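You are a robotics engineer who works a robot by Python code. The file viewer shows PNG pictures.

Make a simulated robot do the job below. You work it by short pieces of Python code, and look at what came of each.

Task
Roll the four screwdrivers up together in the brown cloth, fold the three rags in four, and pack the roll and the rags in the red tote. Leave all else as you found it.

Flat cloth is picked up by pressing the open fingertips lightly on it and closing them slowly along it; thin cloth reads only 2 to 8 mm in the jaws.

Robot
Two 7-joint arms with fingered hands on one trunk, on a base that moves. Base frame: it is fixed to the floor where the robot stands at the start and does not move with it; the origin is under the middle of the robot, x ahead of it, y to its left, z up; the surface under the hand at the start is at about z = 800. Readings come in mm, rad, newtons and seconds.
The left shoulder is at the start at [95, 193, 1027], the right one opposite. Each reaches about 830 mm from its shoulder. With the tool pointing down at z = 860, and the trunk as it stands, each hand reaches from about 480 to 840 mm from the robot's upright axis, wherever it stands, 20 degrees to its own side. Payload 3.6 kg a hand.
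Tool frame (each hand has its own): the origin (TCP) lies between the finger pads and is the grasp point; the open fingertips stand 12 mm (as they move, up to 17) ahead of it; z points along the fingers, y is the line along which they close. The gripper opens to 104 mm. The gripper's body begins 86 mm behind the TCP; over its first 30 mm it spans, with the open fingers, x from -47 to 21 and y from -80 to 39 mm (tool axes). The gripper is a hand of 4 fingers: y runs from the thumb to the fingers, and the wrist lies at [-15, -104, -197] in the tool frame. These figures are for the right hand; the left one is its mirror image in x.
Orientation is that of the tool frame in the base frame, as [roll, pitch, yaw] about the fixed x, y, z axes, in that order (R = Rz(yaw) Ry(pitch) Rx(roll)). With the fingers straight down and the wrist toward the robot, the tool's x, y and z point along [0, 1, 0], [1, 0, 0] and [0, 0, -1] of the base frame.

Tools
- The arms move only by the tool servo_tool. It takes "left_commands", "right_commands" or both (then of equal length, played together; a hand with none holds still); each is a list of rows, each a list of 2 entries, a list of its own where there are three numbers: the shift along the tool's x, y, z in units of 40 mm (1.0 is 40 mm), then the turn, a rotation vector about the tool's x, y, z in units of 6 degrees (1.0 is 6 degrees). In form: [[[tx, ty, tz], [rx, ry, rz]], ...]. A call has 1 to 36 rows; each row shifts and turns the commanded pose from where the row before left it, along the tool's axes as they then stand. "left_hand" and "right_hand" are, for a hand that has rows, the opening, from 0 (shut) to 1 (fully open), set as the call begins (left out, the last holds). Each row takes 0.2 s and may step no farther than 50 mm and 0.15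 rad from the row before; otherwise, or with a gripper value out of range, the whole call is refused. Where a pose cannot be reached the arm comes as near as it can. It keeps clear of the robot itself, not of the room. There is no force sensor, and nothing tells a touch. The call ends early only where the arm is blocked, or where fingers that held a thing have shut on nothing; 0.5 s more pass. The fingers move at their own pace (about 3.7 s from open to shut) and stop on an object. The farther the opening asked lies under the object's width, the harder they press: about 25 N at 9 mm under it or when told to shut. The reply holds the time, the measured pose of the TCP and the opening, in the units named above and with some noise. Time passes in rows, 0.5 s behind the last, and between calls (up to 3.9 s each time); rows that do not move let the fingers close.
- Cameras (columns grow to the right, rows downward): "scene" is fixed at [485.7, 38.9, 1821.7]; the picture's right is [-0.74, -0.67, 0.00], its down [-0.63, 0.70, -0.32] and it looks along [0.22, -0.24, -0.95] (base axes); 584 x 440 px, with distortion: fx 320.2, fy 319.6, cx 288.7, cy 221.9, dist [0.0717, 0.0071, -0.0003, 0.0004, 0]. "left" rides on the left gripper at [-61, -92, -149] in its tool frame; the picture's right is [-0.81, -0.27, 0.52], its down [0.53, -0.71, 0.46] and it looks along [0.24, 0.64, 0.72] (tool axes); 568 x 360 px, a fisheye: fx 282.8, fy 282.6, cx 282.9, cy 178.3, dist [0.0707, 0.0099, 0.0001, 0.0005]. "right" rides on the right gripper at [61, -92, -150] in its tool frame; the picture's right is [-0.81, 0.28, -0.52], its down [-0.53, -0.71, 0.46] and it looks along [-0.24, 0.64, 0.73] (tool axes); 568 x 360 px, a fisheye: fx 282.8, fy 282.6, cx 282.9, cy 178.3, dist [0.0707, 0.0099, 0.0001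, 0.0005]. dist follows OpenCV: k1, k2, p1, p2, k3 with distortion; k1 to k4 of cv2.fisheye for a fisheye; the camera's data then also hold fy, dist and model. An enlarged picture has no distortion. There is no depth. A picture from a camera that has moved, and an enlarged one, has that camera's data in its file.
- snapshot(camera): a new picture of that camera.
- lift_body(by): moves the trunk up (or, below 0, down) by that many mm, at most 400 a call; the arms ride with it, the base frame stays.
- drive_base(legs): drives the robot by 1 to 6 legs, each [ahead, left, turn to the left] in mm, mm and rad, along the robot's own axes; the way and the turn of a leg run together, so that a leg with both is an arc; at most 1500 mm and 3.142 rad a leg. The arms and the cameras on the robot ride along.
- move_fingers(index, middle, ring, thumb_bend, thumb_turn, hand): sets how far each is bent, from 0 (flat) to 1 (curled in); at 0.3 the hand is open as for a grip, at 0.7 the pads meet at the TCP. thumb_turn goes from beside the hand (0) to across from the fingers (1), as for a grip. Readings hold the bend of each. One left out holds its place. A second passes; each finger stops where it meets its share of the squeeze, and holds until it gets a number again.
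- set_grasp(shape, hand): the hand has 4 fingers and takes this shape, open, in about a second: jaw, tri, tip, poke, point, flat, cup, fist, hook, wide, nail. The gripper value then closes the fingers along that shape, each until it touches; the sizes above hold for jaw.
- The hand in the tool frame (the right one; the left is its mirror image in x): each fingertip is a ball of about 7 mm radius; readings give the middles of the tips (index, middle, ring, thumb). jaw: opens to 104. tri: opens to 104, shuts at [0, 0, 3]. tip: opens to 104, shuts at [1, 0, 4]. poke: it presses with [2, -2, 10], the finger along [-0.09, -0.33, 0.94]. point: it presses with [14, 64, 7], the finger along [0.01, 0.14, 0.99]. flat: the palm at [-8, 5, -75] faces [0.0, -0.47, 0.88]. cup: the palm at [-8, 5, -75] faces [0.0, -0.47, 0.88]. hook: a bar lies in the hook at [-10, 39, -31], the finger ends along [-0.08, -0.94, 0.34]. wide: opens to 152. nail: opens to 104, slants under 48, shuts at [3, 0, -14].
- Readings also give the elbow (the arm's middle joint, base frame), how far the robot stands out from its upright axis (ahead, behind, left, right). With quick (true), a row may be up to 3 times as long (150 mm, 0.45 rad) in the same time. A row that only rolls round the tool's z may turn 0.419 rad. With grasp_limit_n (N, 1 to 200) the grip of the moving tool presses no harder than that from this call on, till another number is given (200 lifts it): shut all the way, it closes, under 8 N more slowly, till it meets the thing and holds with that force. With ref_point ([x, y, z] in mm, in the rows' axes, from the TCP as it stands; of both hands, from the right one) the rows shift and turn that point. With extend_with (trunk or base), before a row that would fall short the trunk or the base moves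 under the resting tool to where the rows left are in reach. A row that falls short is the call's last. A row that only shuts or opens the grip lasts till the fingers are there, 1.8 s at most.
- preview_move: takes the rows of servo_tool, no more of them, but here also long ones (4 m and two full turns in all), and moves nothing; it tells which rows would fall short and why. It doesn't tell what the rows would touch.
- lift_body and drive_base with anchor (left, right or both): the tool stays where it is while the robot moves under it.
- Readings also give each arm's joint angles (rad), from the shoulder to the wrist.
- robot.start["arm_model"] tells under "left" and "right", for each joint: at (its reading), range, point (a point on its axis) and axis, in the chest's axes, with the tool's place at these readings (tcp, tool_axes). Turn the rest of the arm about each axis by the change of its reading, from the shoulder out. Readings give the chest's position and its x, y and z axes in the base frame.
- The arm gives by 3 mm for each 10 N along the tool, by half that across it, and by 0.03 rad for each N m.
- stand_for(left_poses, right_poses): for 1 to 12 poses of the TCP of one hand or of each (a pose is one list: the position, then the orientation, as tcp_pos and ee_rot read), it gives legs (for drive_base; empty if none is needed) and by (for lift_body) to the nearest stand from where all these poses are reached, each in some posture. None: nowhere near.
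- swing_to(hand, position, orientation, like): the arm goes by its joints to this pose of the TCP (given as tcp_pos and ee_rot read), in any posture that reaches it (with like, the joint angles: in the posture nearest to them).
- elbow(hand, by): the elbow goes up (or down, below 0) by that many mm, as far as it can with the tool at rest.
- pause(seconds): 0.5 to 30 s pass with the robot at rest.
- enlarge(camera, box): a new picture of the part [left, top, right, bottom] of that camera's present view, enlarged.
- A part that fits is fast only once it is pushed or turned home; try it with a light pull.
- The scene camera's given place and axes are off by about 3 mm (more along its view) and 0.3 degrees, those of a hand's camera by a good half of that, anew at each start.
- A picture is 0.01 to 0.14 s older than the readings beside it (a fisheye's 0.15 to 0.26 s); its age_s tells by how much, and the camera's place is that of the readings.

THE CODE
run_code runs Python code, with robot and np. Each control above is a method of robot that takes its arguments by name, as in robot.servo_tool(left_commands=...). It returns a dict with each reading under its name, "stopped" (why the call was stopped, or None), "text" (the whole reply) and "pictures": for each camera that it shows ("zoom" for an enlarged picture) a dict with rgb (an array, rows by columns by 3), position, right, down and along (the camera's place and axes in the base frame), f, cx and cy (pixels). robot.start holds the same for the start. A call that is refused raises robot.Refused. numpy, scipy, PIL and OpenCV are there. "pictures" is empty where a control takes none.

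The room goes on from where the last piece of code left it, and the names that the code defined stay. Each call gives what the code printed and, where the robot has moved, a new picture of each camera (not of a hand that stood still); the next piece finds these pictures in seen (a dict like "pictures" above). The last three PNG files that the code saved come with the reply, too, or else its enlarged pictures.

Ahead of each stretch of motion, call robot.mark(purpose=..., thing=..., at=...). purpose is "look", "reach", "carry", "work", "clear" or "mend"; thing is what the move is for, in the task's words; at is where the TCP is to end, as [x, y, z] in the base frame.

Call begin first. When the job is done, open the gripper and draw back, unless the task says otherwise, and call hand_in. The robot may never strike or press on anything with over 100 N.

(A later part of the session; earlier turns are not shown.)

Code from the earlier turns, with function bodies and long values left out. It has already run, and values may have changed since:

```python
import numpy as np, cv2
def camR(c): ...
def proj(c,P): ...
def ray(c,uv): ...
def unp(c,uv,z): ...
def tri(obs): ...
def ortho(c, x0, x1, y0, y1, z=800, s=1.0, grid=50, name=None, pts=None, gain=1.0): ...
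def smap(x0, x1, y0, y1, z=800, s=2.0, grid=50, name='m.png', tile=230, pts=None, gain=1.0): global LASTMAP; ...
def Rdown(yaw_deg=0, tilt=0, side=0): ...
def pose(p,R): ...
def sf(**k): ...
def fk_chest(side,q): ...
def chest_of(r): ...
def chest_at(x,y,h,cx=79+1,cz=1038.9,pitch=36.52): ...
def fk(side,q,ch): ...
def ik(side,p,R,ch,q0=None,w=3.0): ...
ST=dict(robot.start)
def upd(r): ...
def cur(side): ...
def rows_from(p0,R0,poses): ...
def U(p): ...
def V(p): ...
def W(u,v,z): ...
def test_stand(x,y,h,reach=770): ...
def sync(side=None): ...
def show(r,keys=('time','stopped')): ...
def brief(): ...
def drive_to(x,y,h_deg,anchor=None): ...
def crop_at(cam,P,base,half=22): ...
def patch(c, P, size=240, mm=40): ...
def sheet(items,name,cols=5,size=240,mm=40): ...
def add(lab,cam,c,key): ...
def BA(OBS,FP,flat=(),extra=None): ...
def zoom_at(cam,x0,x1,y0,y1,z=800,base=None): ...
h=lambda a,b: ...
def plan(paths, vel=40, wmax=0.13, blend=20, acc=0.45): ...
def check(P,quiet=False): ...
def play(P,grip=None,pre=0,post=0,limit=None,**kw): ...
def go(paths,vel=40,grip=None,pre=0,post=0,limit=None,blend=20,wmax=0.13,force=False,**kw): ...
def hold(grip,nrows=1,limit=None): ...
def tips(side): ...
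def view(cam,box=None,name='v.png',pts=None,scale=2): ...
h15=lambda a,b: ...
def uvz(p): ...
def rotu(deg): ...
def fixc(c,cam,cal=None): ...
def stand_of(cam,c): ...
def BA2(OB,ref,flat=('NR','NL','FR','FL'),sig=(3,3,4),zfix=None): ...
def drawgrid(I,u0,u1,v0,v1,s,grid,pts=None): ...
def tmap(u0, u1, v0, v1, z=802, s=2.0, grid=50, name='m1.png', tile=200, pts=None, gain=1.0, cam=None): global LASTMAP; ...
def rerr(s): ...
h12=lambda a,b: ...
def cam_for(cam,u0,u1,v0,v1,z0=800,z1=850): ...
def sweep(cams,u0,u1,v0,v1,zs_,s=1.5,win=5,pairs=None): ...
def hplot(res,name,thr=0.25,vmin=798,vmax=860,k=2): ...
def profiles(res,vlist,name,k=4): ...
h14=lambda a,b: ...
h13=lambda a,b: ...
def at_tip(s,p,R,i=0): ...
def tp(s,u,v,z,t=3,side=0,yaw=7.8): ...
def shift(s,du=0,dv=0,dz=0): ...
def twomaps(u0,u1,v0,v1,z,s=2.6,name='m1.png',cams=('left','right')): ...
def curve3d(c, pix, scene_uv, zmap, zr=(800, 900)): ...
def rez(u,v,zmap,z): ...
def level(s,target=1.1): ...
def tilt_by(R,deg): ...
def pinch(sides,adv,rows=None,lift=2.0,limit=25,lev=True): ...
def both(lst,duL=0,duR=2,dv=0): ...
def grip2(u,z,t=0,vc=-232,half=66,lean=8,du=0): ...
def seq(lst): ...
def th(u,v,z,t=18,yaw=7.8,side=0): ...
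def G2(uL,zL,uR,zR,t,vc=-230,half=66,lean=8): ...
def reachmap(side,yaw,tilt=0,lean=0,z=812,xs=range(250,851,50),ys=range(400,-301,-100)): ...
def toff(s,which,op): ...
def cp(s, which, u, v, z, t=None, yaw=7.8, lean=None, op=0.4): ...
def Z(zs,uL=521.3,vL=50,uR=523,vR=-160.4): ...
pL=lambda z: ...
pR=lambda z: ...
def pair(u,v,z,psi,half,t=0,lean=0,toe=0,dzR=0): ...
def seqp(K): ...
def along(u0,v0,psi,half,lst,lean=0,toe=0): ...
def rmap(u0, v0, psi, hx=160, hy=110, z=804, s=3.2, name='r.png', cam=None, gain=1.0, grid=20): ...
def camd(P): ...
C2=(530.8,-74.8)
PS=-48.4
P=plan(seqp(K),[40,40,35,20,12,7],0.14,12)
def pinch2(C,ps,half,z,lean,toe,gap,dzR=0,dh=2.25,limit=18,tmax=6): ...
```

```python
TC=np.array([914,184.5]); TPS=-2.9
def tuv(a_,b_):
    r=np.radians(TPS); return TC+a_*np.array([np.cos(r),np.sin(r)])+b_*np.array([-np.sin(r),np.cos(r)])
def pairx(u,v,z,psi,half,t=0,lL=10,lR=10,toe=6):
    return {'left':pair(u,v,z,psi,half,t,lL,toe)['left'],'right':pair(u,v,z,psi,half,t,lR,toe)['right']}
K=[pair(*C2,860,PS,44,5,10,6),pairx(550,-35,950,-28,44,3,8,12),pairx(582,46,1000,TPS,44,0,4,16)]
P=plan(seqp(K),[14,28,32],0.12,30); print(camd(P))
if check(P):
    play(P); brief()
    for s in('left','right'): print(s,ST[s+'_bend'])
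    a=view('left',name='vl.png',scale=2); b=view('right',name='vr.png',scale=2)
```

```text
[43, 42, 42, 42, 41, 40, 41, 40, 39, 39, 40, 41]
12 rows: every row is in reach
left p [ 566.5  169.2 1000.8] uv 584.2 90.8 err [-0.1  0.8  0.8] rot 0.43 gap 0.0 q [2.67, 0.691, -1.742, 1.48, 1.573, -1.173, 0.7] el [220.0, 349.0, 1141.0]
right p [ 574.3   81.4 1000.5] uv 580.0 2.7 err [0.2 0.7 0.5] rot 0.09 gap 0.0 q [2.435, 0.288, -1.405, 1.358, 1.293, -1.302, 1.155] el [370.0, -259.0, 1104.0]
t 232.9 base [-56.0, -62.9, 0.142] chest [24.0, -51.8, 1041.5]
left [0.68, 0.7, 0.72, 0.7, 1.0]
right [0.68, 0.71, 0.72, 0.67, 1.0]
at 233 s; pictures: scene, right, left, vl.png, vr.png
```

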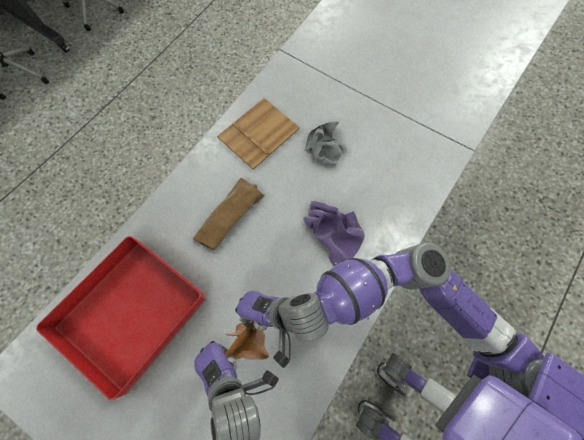

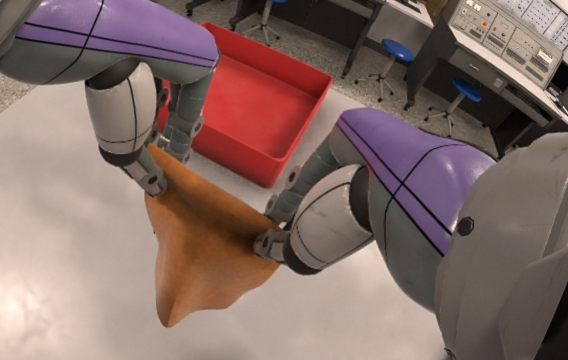

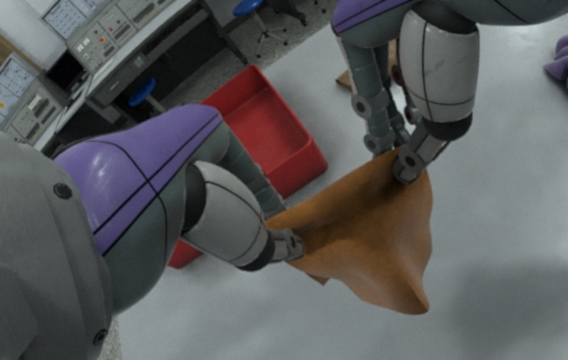

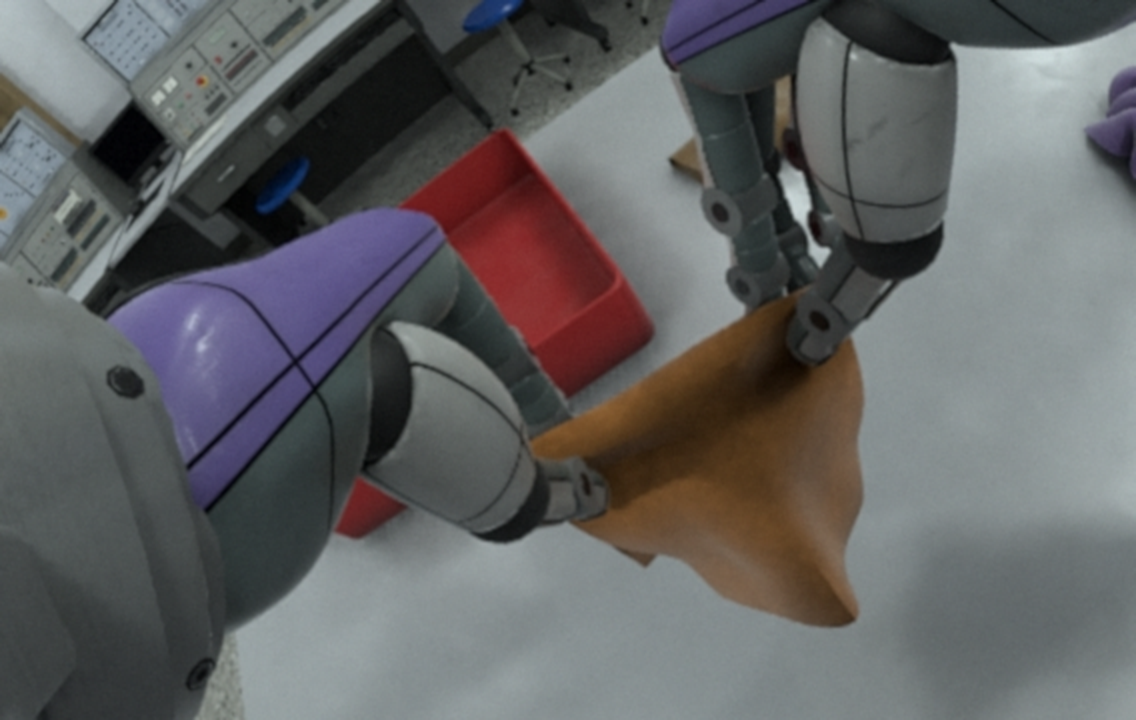

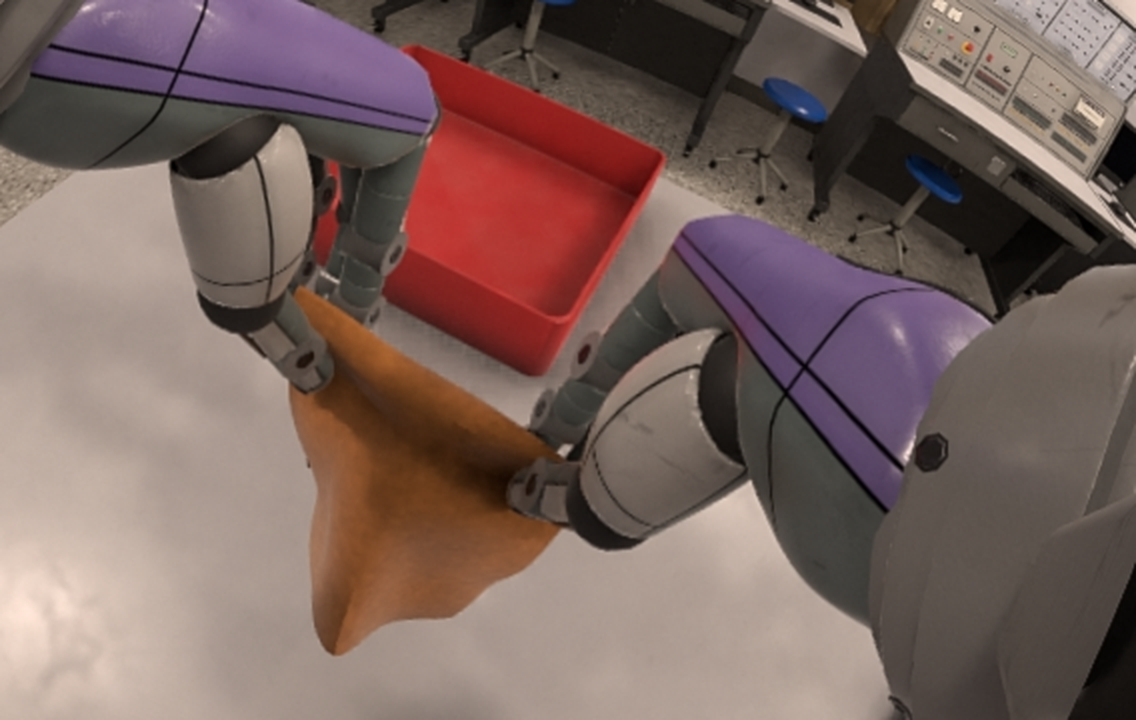

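```python
for nm,pl,pr in [('bulge',(852,622),(335,655)),('rightlow',(862,500),(455,615)),('leftcorner',(647,567),(308,468)),('rimNR',(620,275),(560,318)),('rimFR',(508,130),(664,155)),('botNR',(652,332),(540,373))]:
    X,res=tri([(a,h(*pl)),(b,h(*pr))]); print(nm,uvz(X),res)
c=view('scene',[195,295,295,395],name='vs.png',scale=1.8)
```

```text
bulge [503.8  47.2 921.9] [0.3, 0.3]
rightlow [545.6  10.8 896.6] [0.5, 0.5]
leftcorner [580.4 109.9 890.8] [0.6, 0.6]
rimNR [742.7  30.1 899.2] [1.4, 1.4]
rimFR [1063.8   12.9  869.3] [0.2, 0.2]
botNR [778.2  29.9 790.6] [0.7, 0.7]
at 233 s; pictures: vs.png
```

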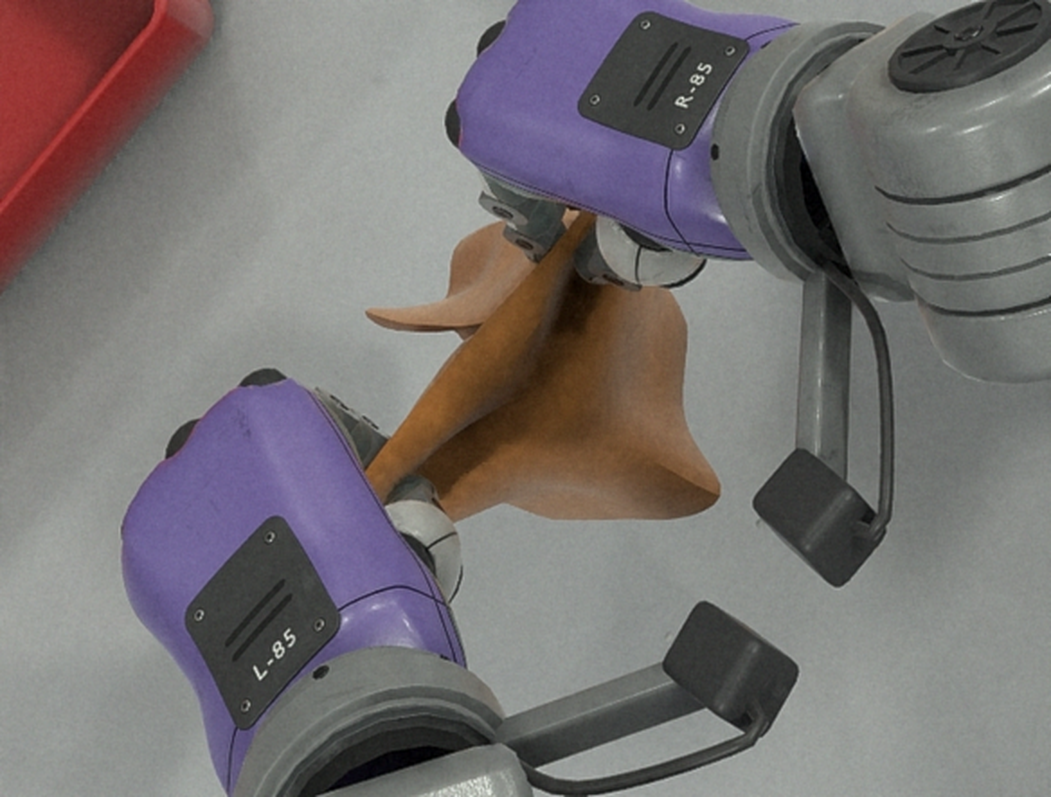

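```python
robot.mark(purpose='carry',thing='orange rag',at=[float(x) for x in W(*tuv(-60,-61),825)])
K=[pairx(620,40,1003,TPS,46.5,6,12,0,11)]
P=plan(seqp(K),[14],0.09,0); print(camd(P))
if check(P):
    play(P); brief()
    for s in('left','right'): print(s,ST[s+'_bend'])
    a=view('left',name='vl.png',scale=2); b=view('right',name='vr.png',scale=2)
    c=view('scene',[185,285,285,385],name='vs.png',scale=1.6)
```

```text
[41, 41, 43, 45, 47]
5 rows: every row is in reach
left p [ 604.4  169.4 1002.9] uv 621.8 85.8 err [-0.5 -0.7 -0.1] rot 0.45 gap 0.0 q [2.557, 0.696, -1.648, 1.339, 1.655, -1.016, 0.504] el [229.0, 351.0, 1116.0]
right p [ 612.4   79.8 1004.6] uv 617.6 -4.1 err [-0.4  2.4  1.6] rot 0.43 gap 0.0 q [2.489, 0.157, -1.487, 1.173, 1.192, -1.316, 0.922] el [366.0, -219.0, 1119.0]
t 234.9 base [-56.0, -62.9, 0.142] chest [23.9, -51.7, 1041.5]
left [0.68, 0.71, 0.72, 0.7, 1.0]
right [0.68, 0.71, 0.72, 0.67, 1.0]
at 235 s; pictures: scene, right, left, vl.png, vr.png, vs.png
```

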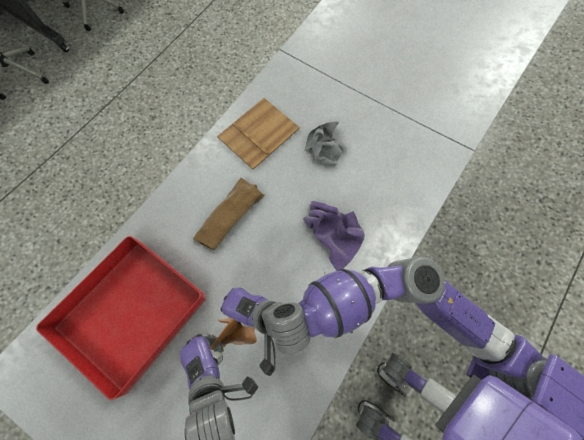

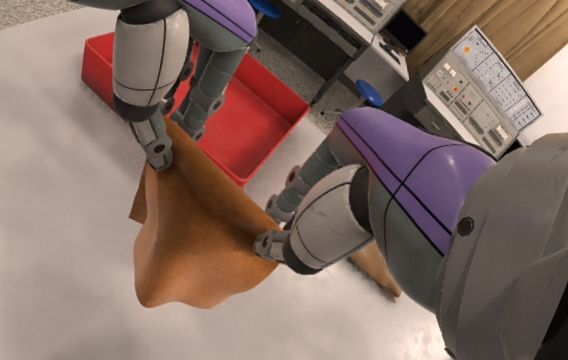

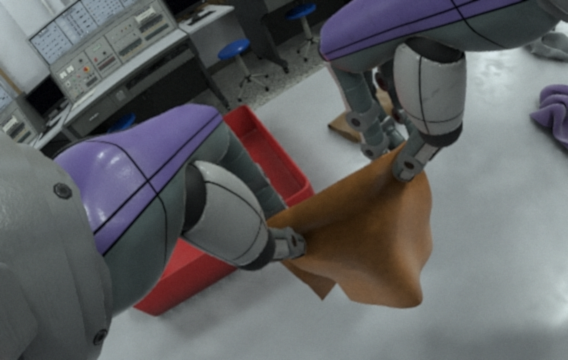

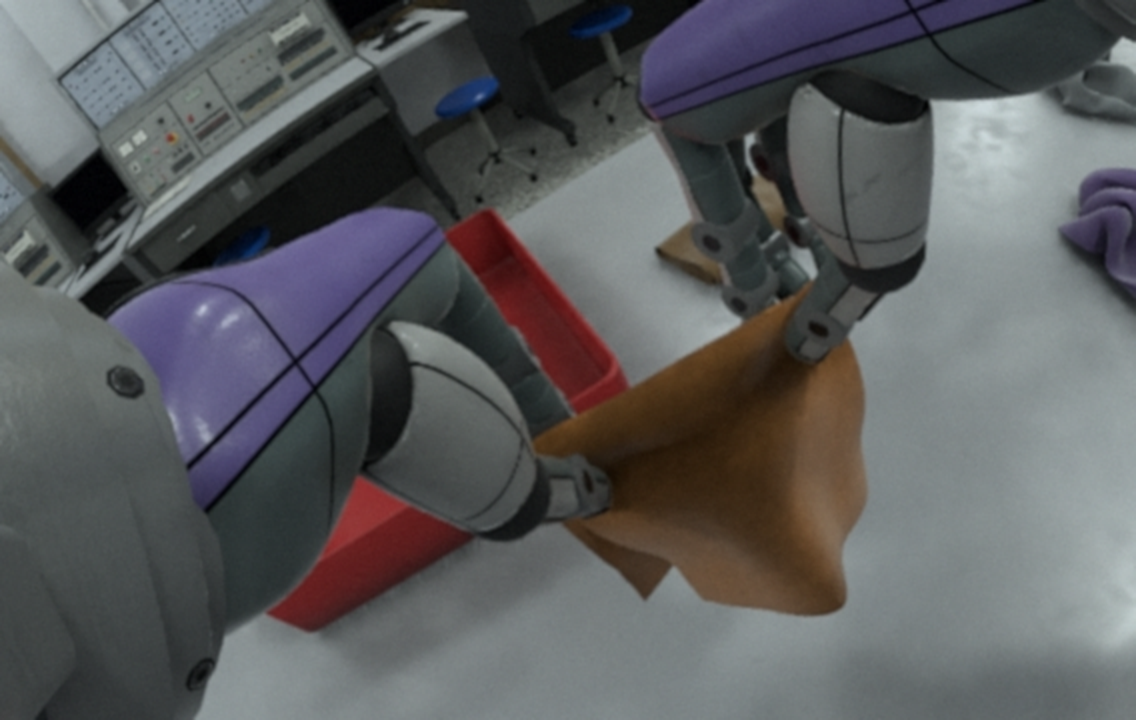

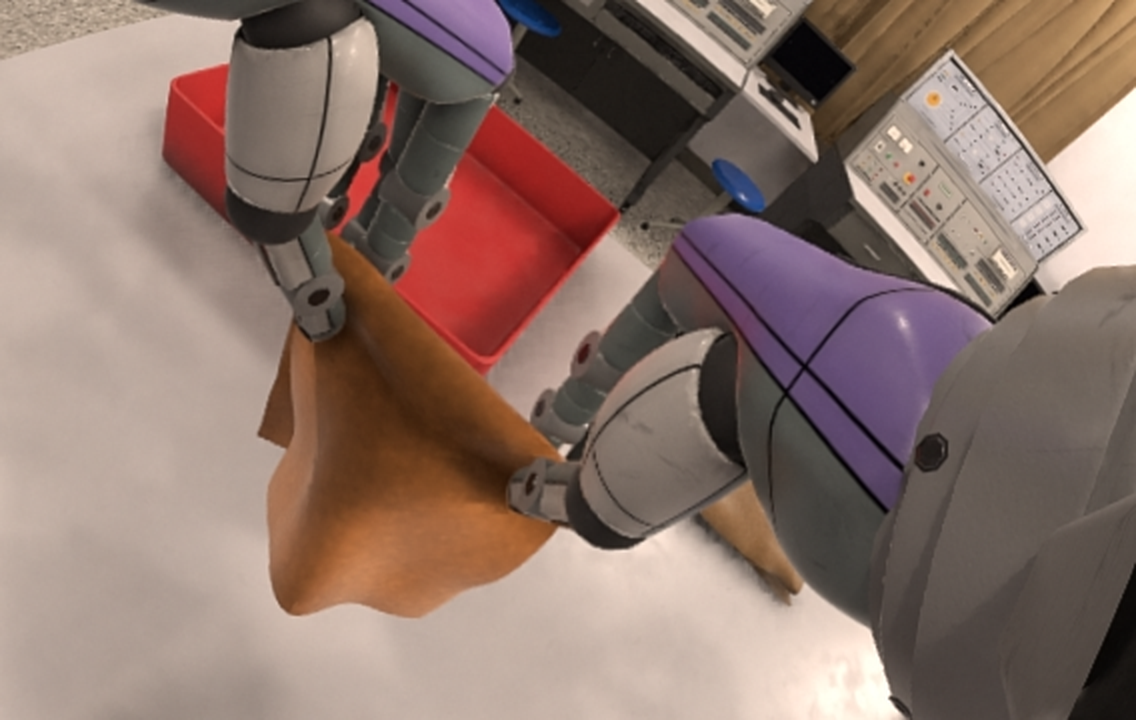

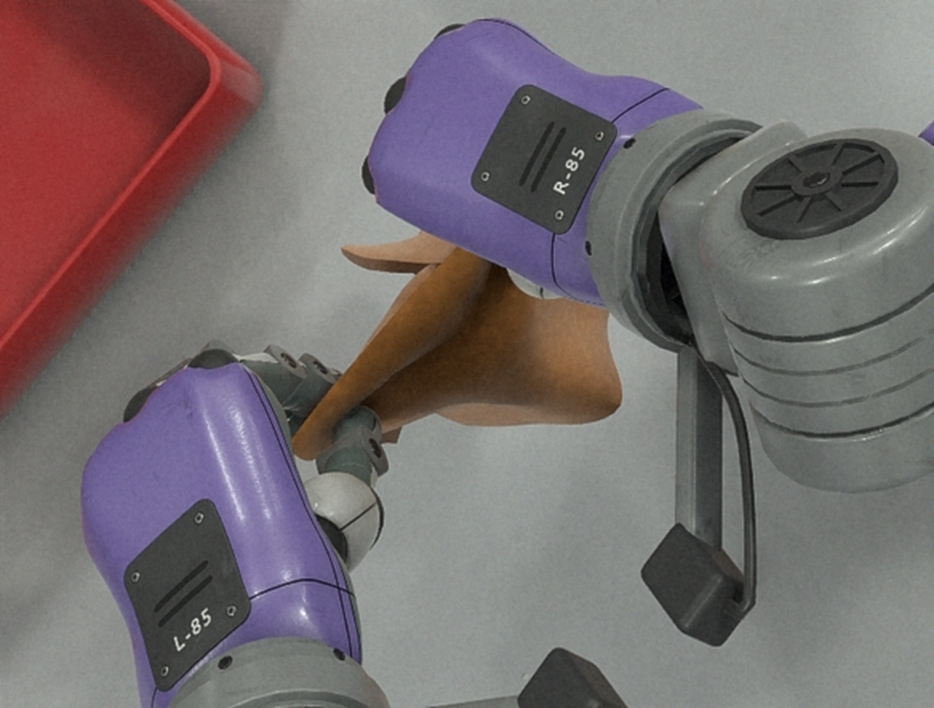

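```python
def tpair(a_,b_,z,t,half=44.3,lL=12,lR=2,toe=9): return pairx(*tuv(a_,b_),z,TPS,half,t,lL,lR,toe)
def ikcheck(K,ub,vb,hd=7.8,cz=1041):
    p=W(ub,vb,0); ch=chest_at(p[0],p[1],hd,cx=79,cz=cz); q={s:np.array(ST[s+'_joint angles']) for s in('left','right')}
    for k in K:
        o=[]
        for s in k:
            q[s],e=ik(s,k[s][0],k[s][1],ch,q[s],w=0.5); el=fk(s,q[s],ch)[2][3]; o.append(f'{s} e={e:.1f} q4={q[s][3]:.2f} q6={q[s][5]:.2f} elz={el[2]:.0f}')
        print(uvz(k['left'][0]),' | '.join(o))
K=[tpair(40,-61,1000,18),tpair(125,-61,935,36),tpair(112,-61,910,34),tpair(70,-61,885,26),tpair(30,-61,853,18),tpair(0,-61,828,12)]
ikcheck(K,153,120,5)
```

```text
[ 953.1  165.8 1000. ] left e=0.0 q4=0.88 q6=-0.76 elz=1100 | right e=0.0 q4=0.76 q6=-0.94 elz=1092
[1038.   161.5  935. ] left e=0.1 q4=0.27 q6=-0.35 elz=1025 | right e=4.6 q4=0.19 q6=-0.32 elz=1030
[1025.   162.2  910. ] left e=0.0 q4=0.55 q6=-0.30 elz=1016 | right e=0.0 q4=0.42 q6=-0.40 elz=1022
[983.1 164.3 885. ] left e=0.0 q4=0.89 q6=-0.44 elz=1021 | right e=0.0 q4=0.81 q6=-0.63 elz=1026
[943.1 166.3 853. ] left e=0.0 q4=1.07 q6=-0.57 elz=1021 | right e=0.0 q4=0.99 q6=-0.77 elz=1024
[913.2 167.8 828. ] left e=0.0 q4=1.17 q6=-0.65 elz=1019 | right e=0.0 q4=1.08 q6=-0.86 elz=1020
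at 235 s; pictures: none, as the robot has not moved
```

```python
go(seqp([pairx(625,30,1022,TPS,44.3,10,12,2,9)]),vel=14)
p=W(151,120,0); drive_to(p[0],p[1],6.0); brief(); print(uvz(np.r_[ST['robot x, y, heading'][:2],0]))
a=view('left',name='vl.png',scale=2); b=view('right',name='vr.png',scale=2)
```

```text
3 rows: every row is in reach
leg [[ 2.12781e+02  1.77461e+02 -3.70000e-02]]
stopped: None wall 12.5
left p [ 805.6  339.3 1021.8] uv 844.2 226.8 err [0. 0. 0.] rot 0.0 gap 0.0 q [2.581, 0.691, -1.646, 1.377, 1.58, -0.981, 0.604] el [429.0, 542.0, 1123.0]
right p [ 810.8  250.8 1021.8] uv 837.3 138.4 err [0. 0. 0.] rot 0.0 gap 0.0 q [2.499, 0.202, -1.473, 1.225, 1.148, -1.3, 0.983] el [547.0, -45.0, 1123.0]
t 239.1 base [132.9, 141.7, 0.103] chest [211.9, 147.9, 1041.4]
[150.9 122.4   0. ]
at 240 s; pictures: scene, right, left, vl.png, vr.png
```

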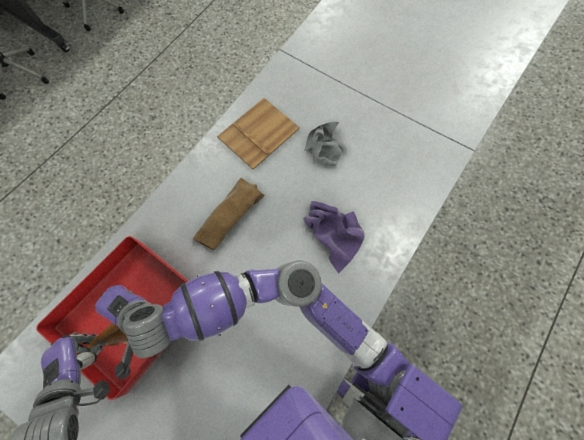

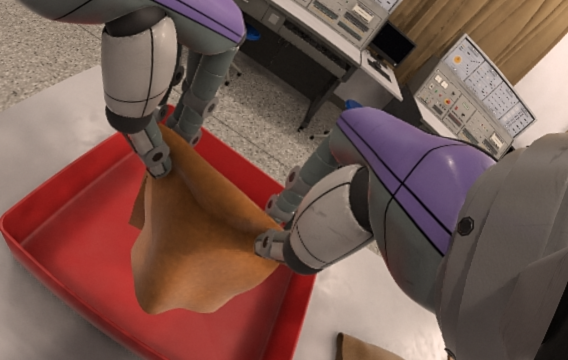

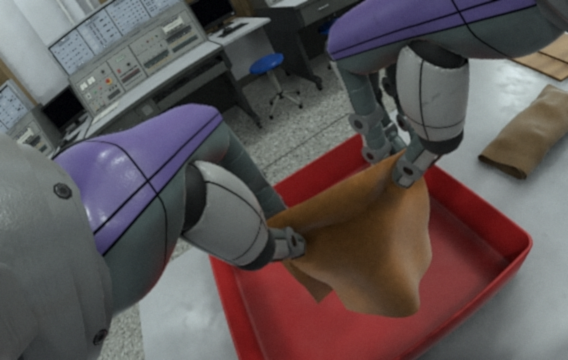

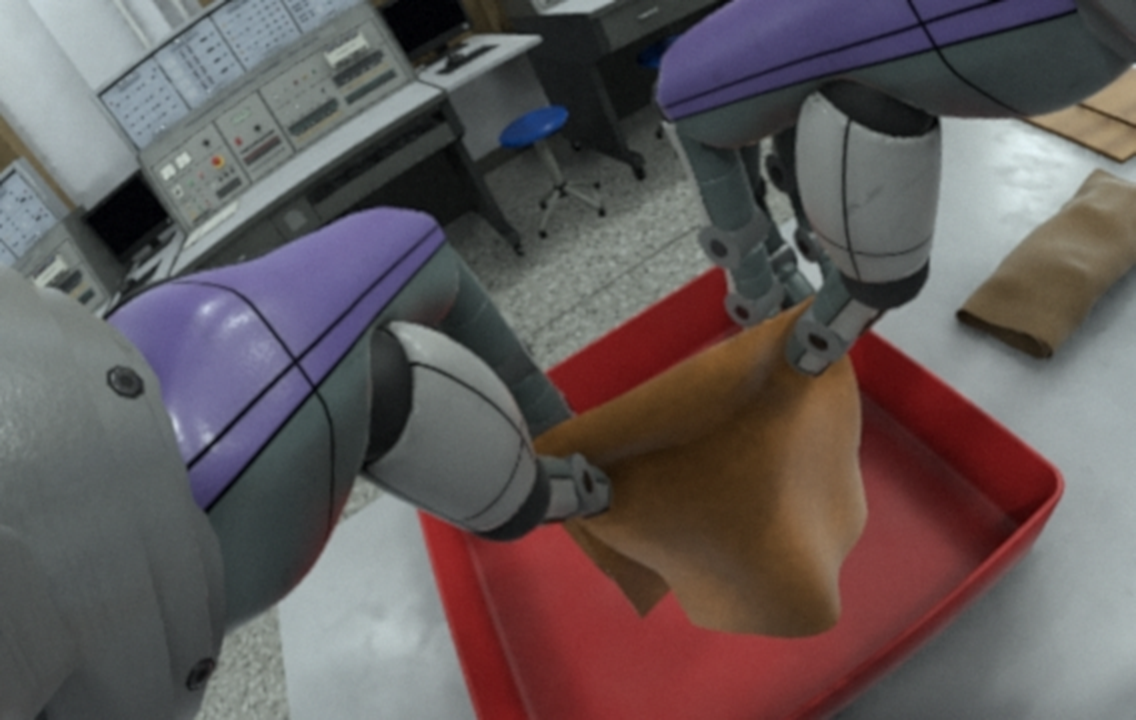

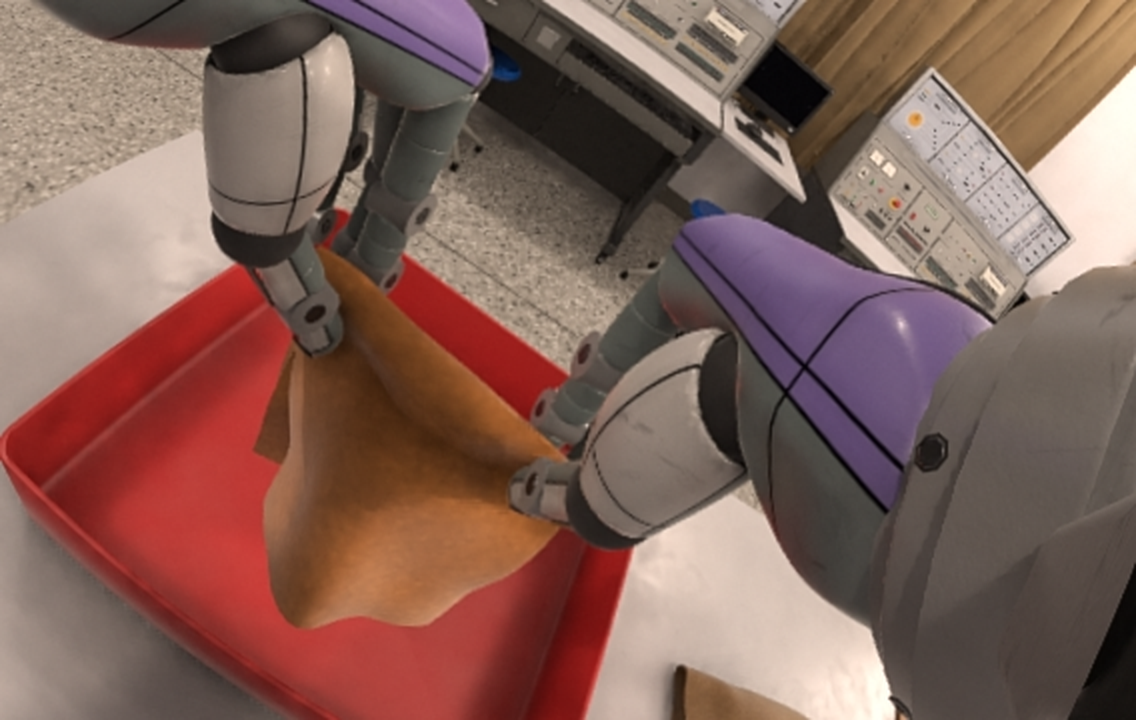

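```python
def ring(ha,hb,z,k=14):
    t=np.linspace(-1,1,k); E=[(ha*x,hb) for x in t]+[(ha*x,-hb) for x in t]+[(ha,hb*x) for x in t]+[(-ha,hb*x) for x in t]
    return [W(*tuv(*e),z) for e in E]
for zr in (870,880,890):
    o=[]
    for c,px in [(b,(630,565)),(b,(583,718)),(b,(60,386)),(b,(225,272)),(b,(70,524)),(a,(1000,432)),(a,(880,335)),(a,(418,512)),(a,(478,718)),(a,(560,368)),(a,(700,277)),(b,(480,308))]:
        X=unp(c,h(*px),zr); d=np.array([U(X),V(X)])-TC; r=np.radians(TPS); o.append((round(d@[np.cos(r),np.sin(r)]),round(d@[-np.sin(r),np.cos(r)])))
    print(zr,o)
a=view('left',name='vl.png',pts=ring(147,163,804)+ring(150,166,880)); b=view('right',name='vr.png',pts=ring(147,163,804)+ring(150,166,880))
```

```text
870 [(28, -173), (-84, -171), (-99, 165), (31, 163), (-147, 105), (-100, -166), (4, -172), (98, 166), (-66, 166), (152, 18), (156, -121), (158, 15)]
880 [(21, -167), (-88, -165), (-103, 159), (23, 158), (-149, 101), (-104, -160), (-3, -165), (88, 162), (-71, 161), (140, 19), (144, -116), (146, 14)]
890 [(13, -162), (-92, -160), (-106, 153), (15, 152), (-151, 97), (-107, -153), (-9, -158), (78, 157), (-75, 157), (128, 19), (132, -111), (134, 14)]
at 241 s; pictures: vl.png, vr.png
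```

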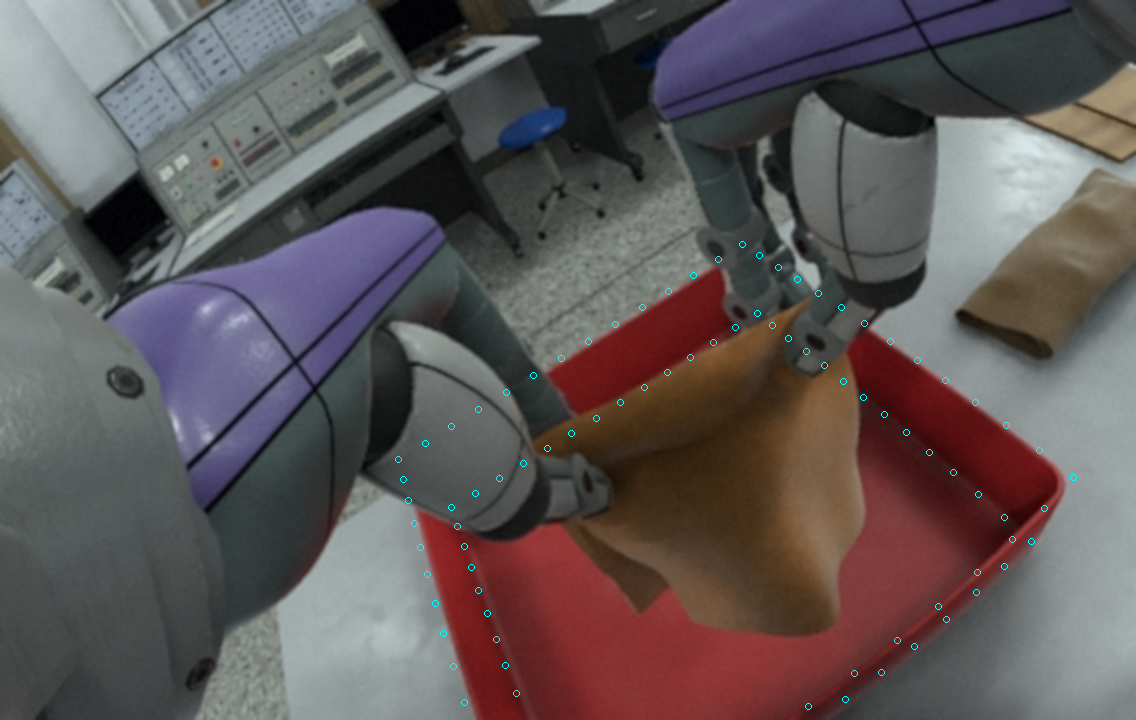

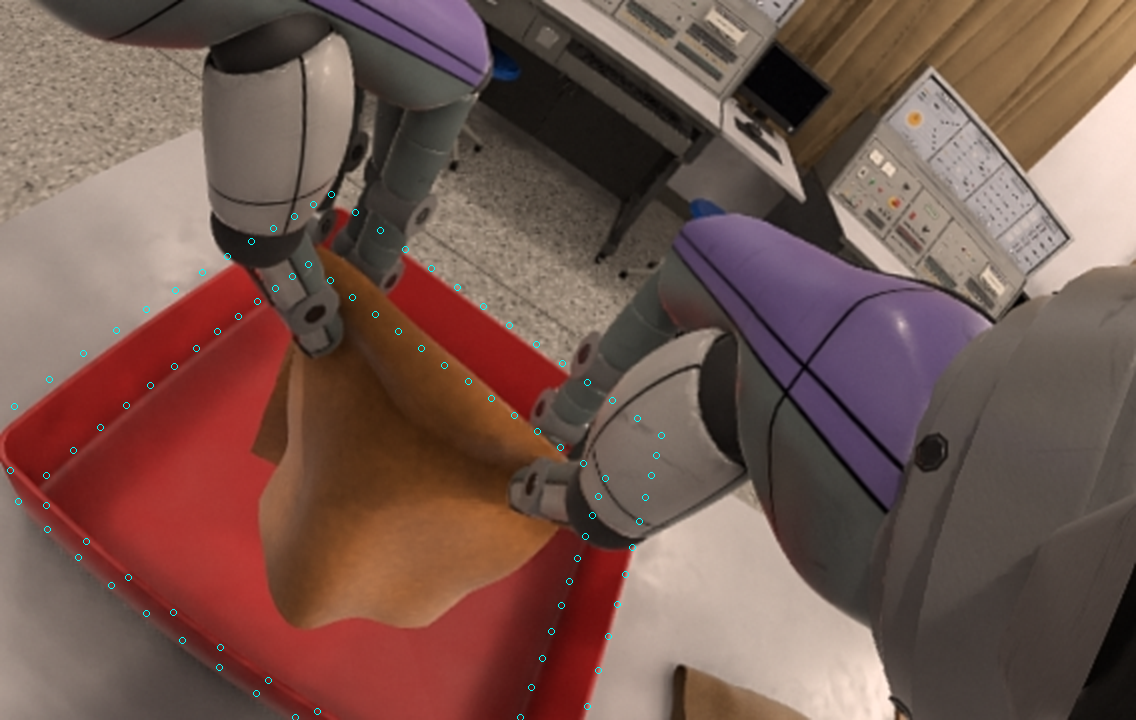

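```python
TC=tuv(2,-3)
K=[tpair(40,-50,1000,20),tpair(99,-61,940,30),tpair(92,-61,909,29),tpair(55,-61,885,23),tpair(12,-61,853,17),tpair(-22,-61,830,12)]
P=plan(seqp(K),[36,30,16,16,16,12],0.12,14); print(camd(P))
if check(P):
    play(P); brief()
    a=view('left',name='vl.png',scale=2); b=view('right',name='vr.png',scale=2)
    rmap(*tuv(0,0),TPS,hx=180,hy=165,z=806,s=2.8,name='r1.png',gain=1.2)
```

```text
[43, 45, 47, 49, 51, 53, 54, 55, 54, 53, 52, 51, 50, 49, 48, 47, 46, 45, 44]
19 rows: every row is in reach
left p [861.9 285.2 830.9] uv 892.6 165.6 err [-0.4 -0.3  0.9] rot 0.34 gap 0.0 q [2.257, 0.51, -1.782, 1.271, 1.182, -0.613, 0.908] el [479.0, 498.0, 1038.0]
right p [869.6 197.  831.3] uv 888.3 77.2 err [-0.2 -0.2  1.3] rot 0.28 gap 0.0 q [2.15, 0.342, -1.574, 1.246, 0.852, -0.944, 1.018] el [558.0, -87.0, 1013.0]
t 245.2 base [133.2, 141.9, 0.101] chest [211.6, 148.0, 1041.7]
at 245 s; pictures: scene, right, left, vl.png, vr.png, r1.png
```

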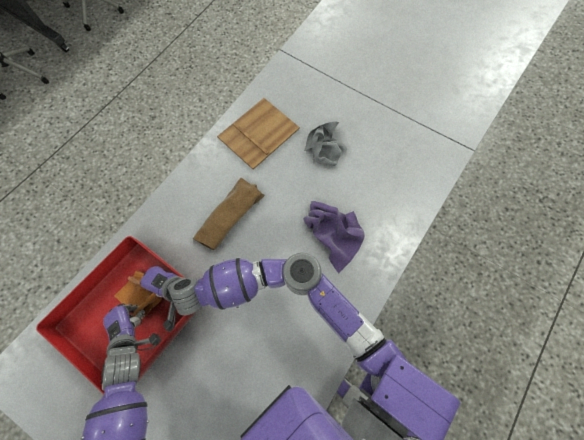

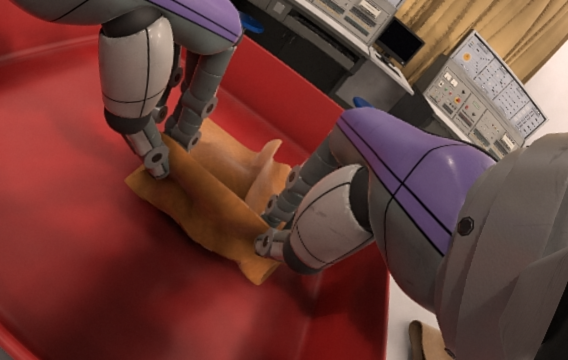

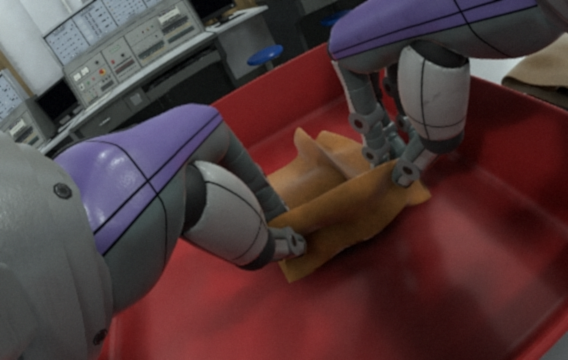

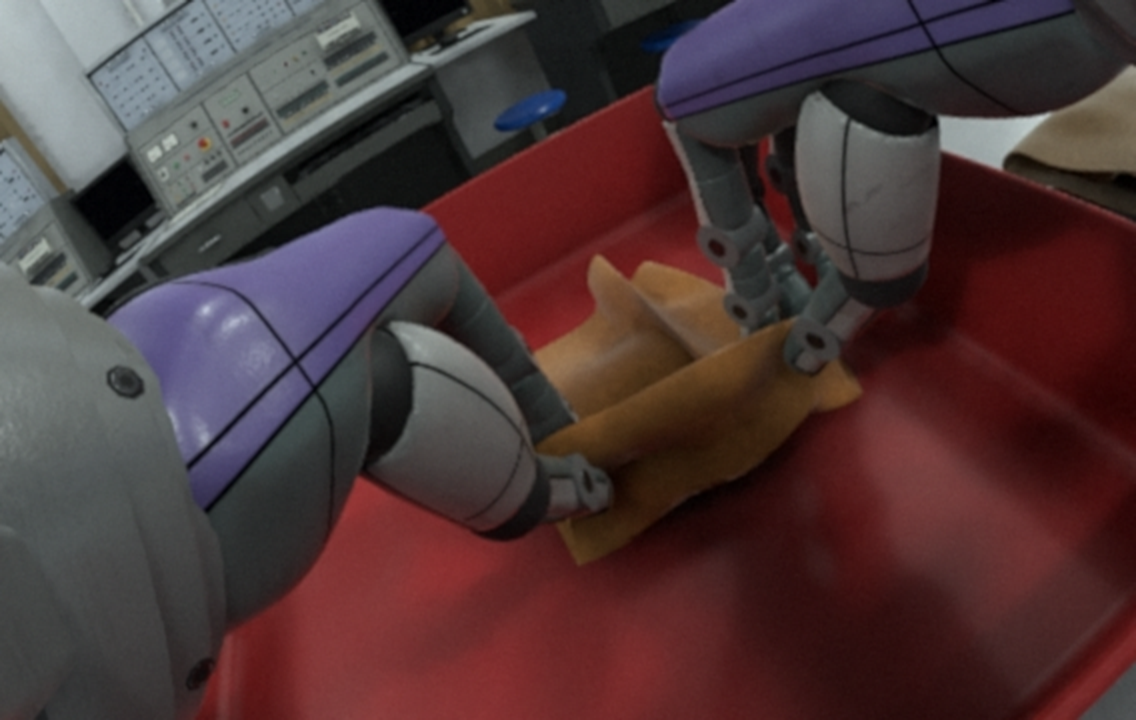

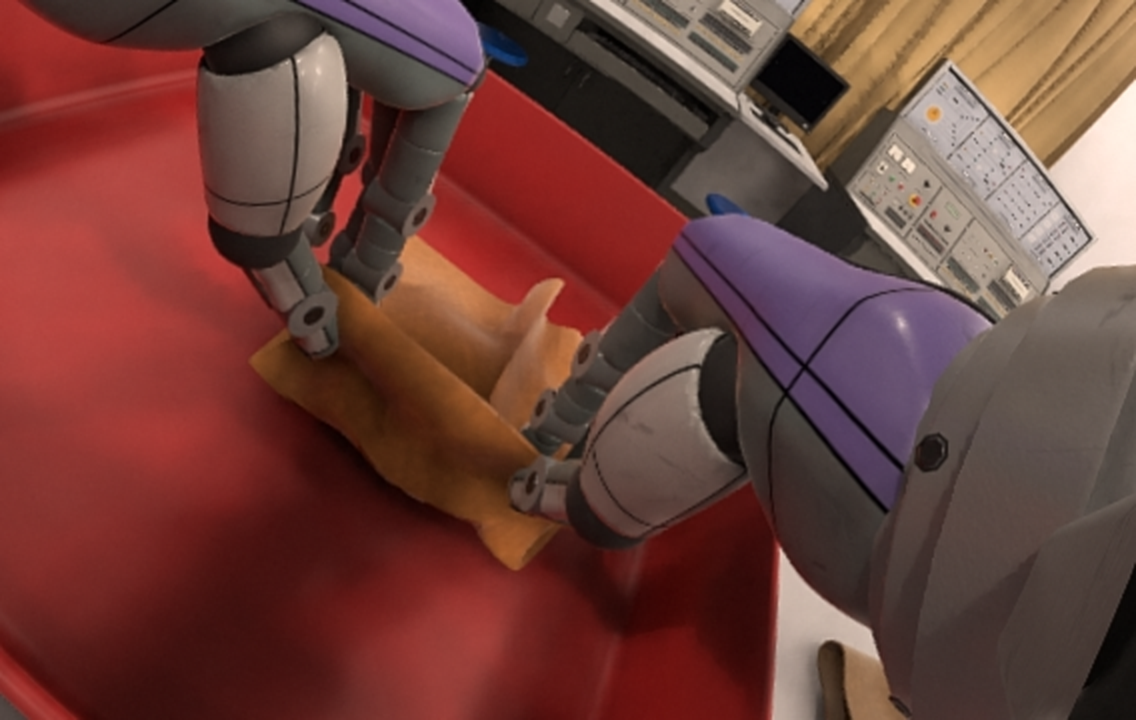

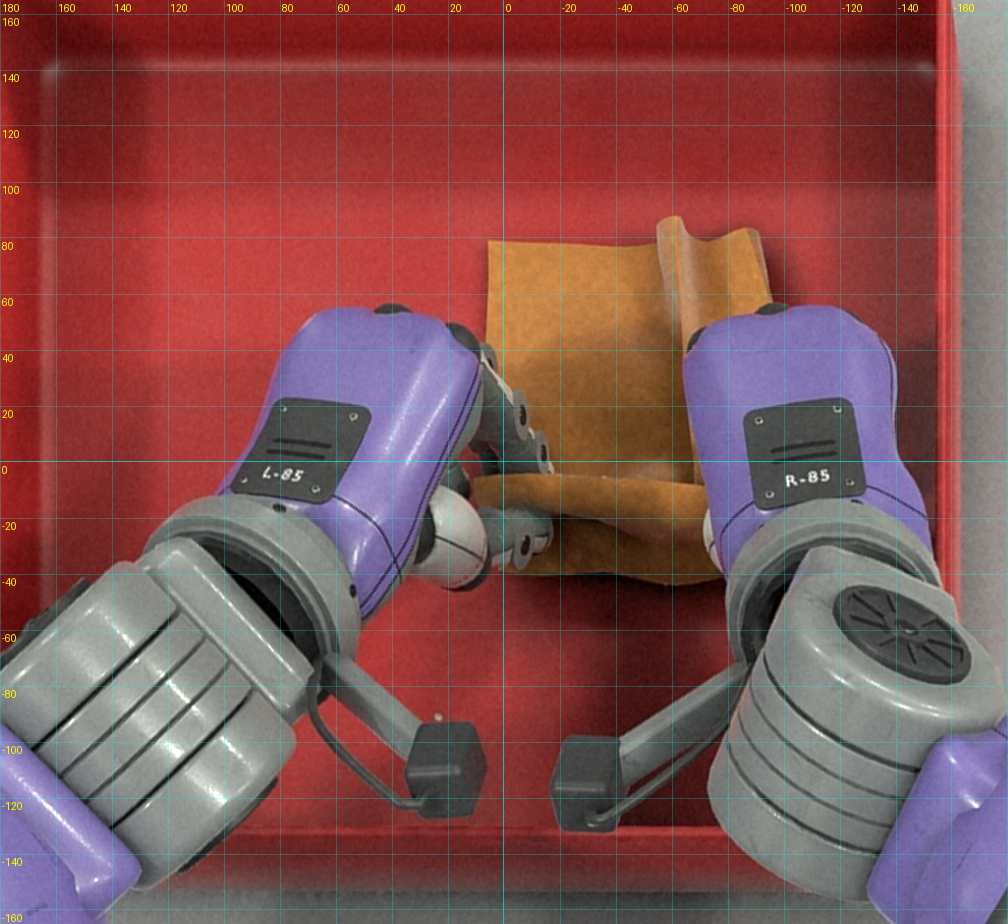

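```python
robot.mark(purpose='mend',thing='orange rag',at=[float(x) for x in W(*tuv(52,-61),826)])
K=[tpair(-45,-61,880,8),tpair(-68,-61,928,2)]
P=plan(seqp(K),[18,18],0.12,14)
K2=[tpair(-58,-61,903,2),tpair(-20,-61,880,3),tpair(20,-61,850,6),tpair(52,-61,828,10)]
if check(P):
    play(P)
    a=view('left',name='vl0.png',scale=1.5)
    P=plan(seqp(K2),[14,16,16,12],0.12,14)
    if check(P):
        play(P); brief()
        b=view('right',name='vr.png',scale=2)
        rmap(*tuv(0,0),TPS,hx=180,hy=165,z=806,s=2.8,name='r1.png',gain=1.2)
```

```text
7 rows: every row is in reach
12 rows: every row is in reach
left p [935.7 291.8 828.6] uv 966.6 162.1 err [-0.3 -0.   0.6] rot 0.34 gap 0.0 q [2.145, 0.131, -1.545, 0.435, 1.642, -0.689, 0.131] el [517.0, 386.0, 1012.0]
right p [943.2 203.8 828.5] uv 962.1 73.9 err [-0.4  0.3  0.5] rot 0.31 gap 0.0 q [2.135, -0.042, -1.424, 0.374, 1.161, -0.771, 0.387] el [552.0, 32.0, 1013.0]
t 250.3 base [133.1, 141.9, 0.101] chest [211.6, 148.0, 1042.4]
at 250 s; pictures: scene, right, left, vl0.png, vr.png, r1.png
```

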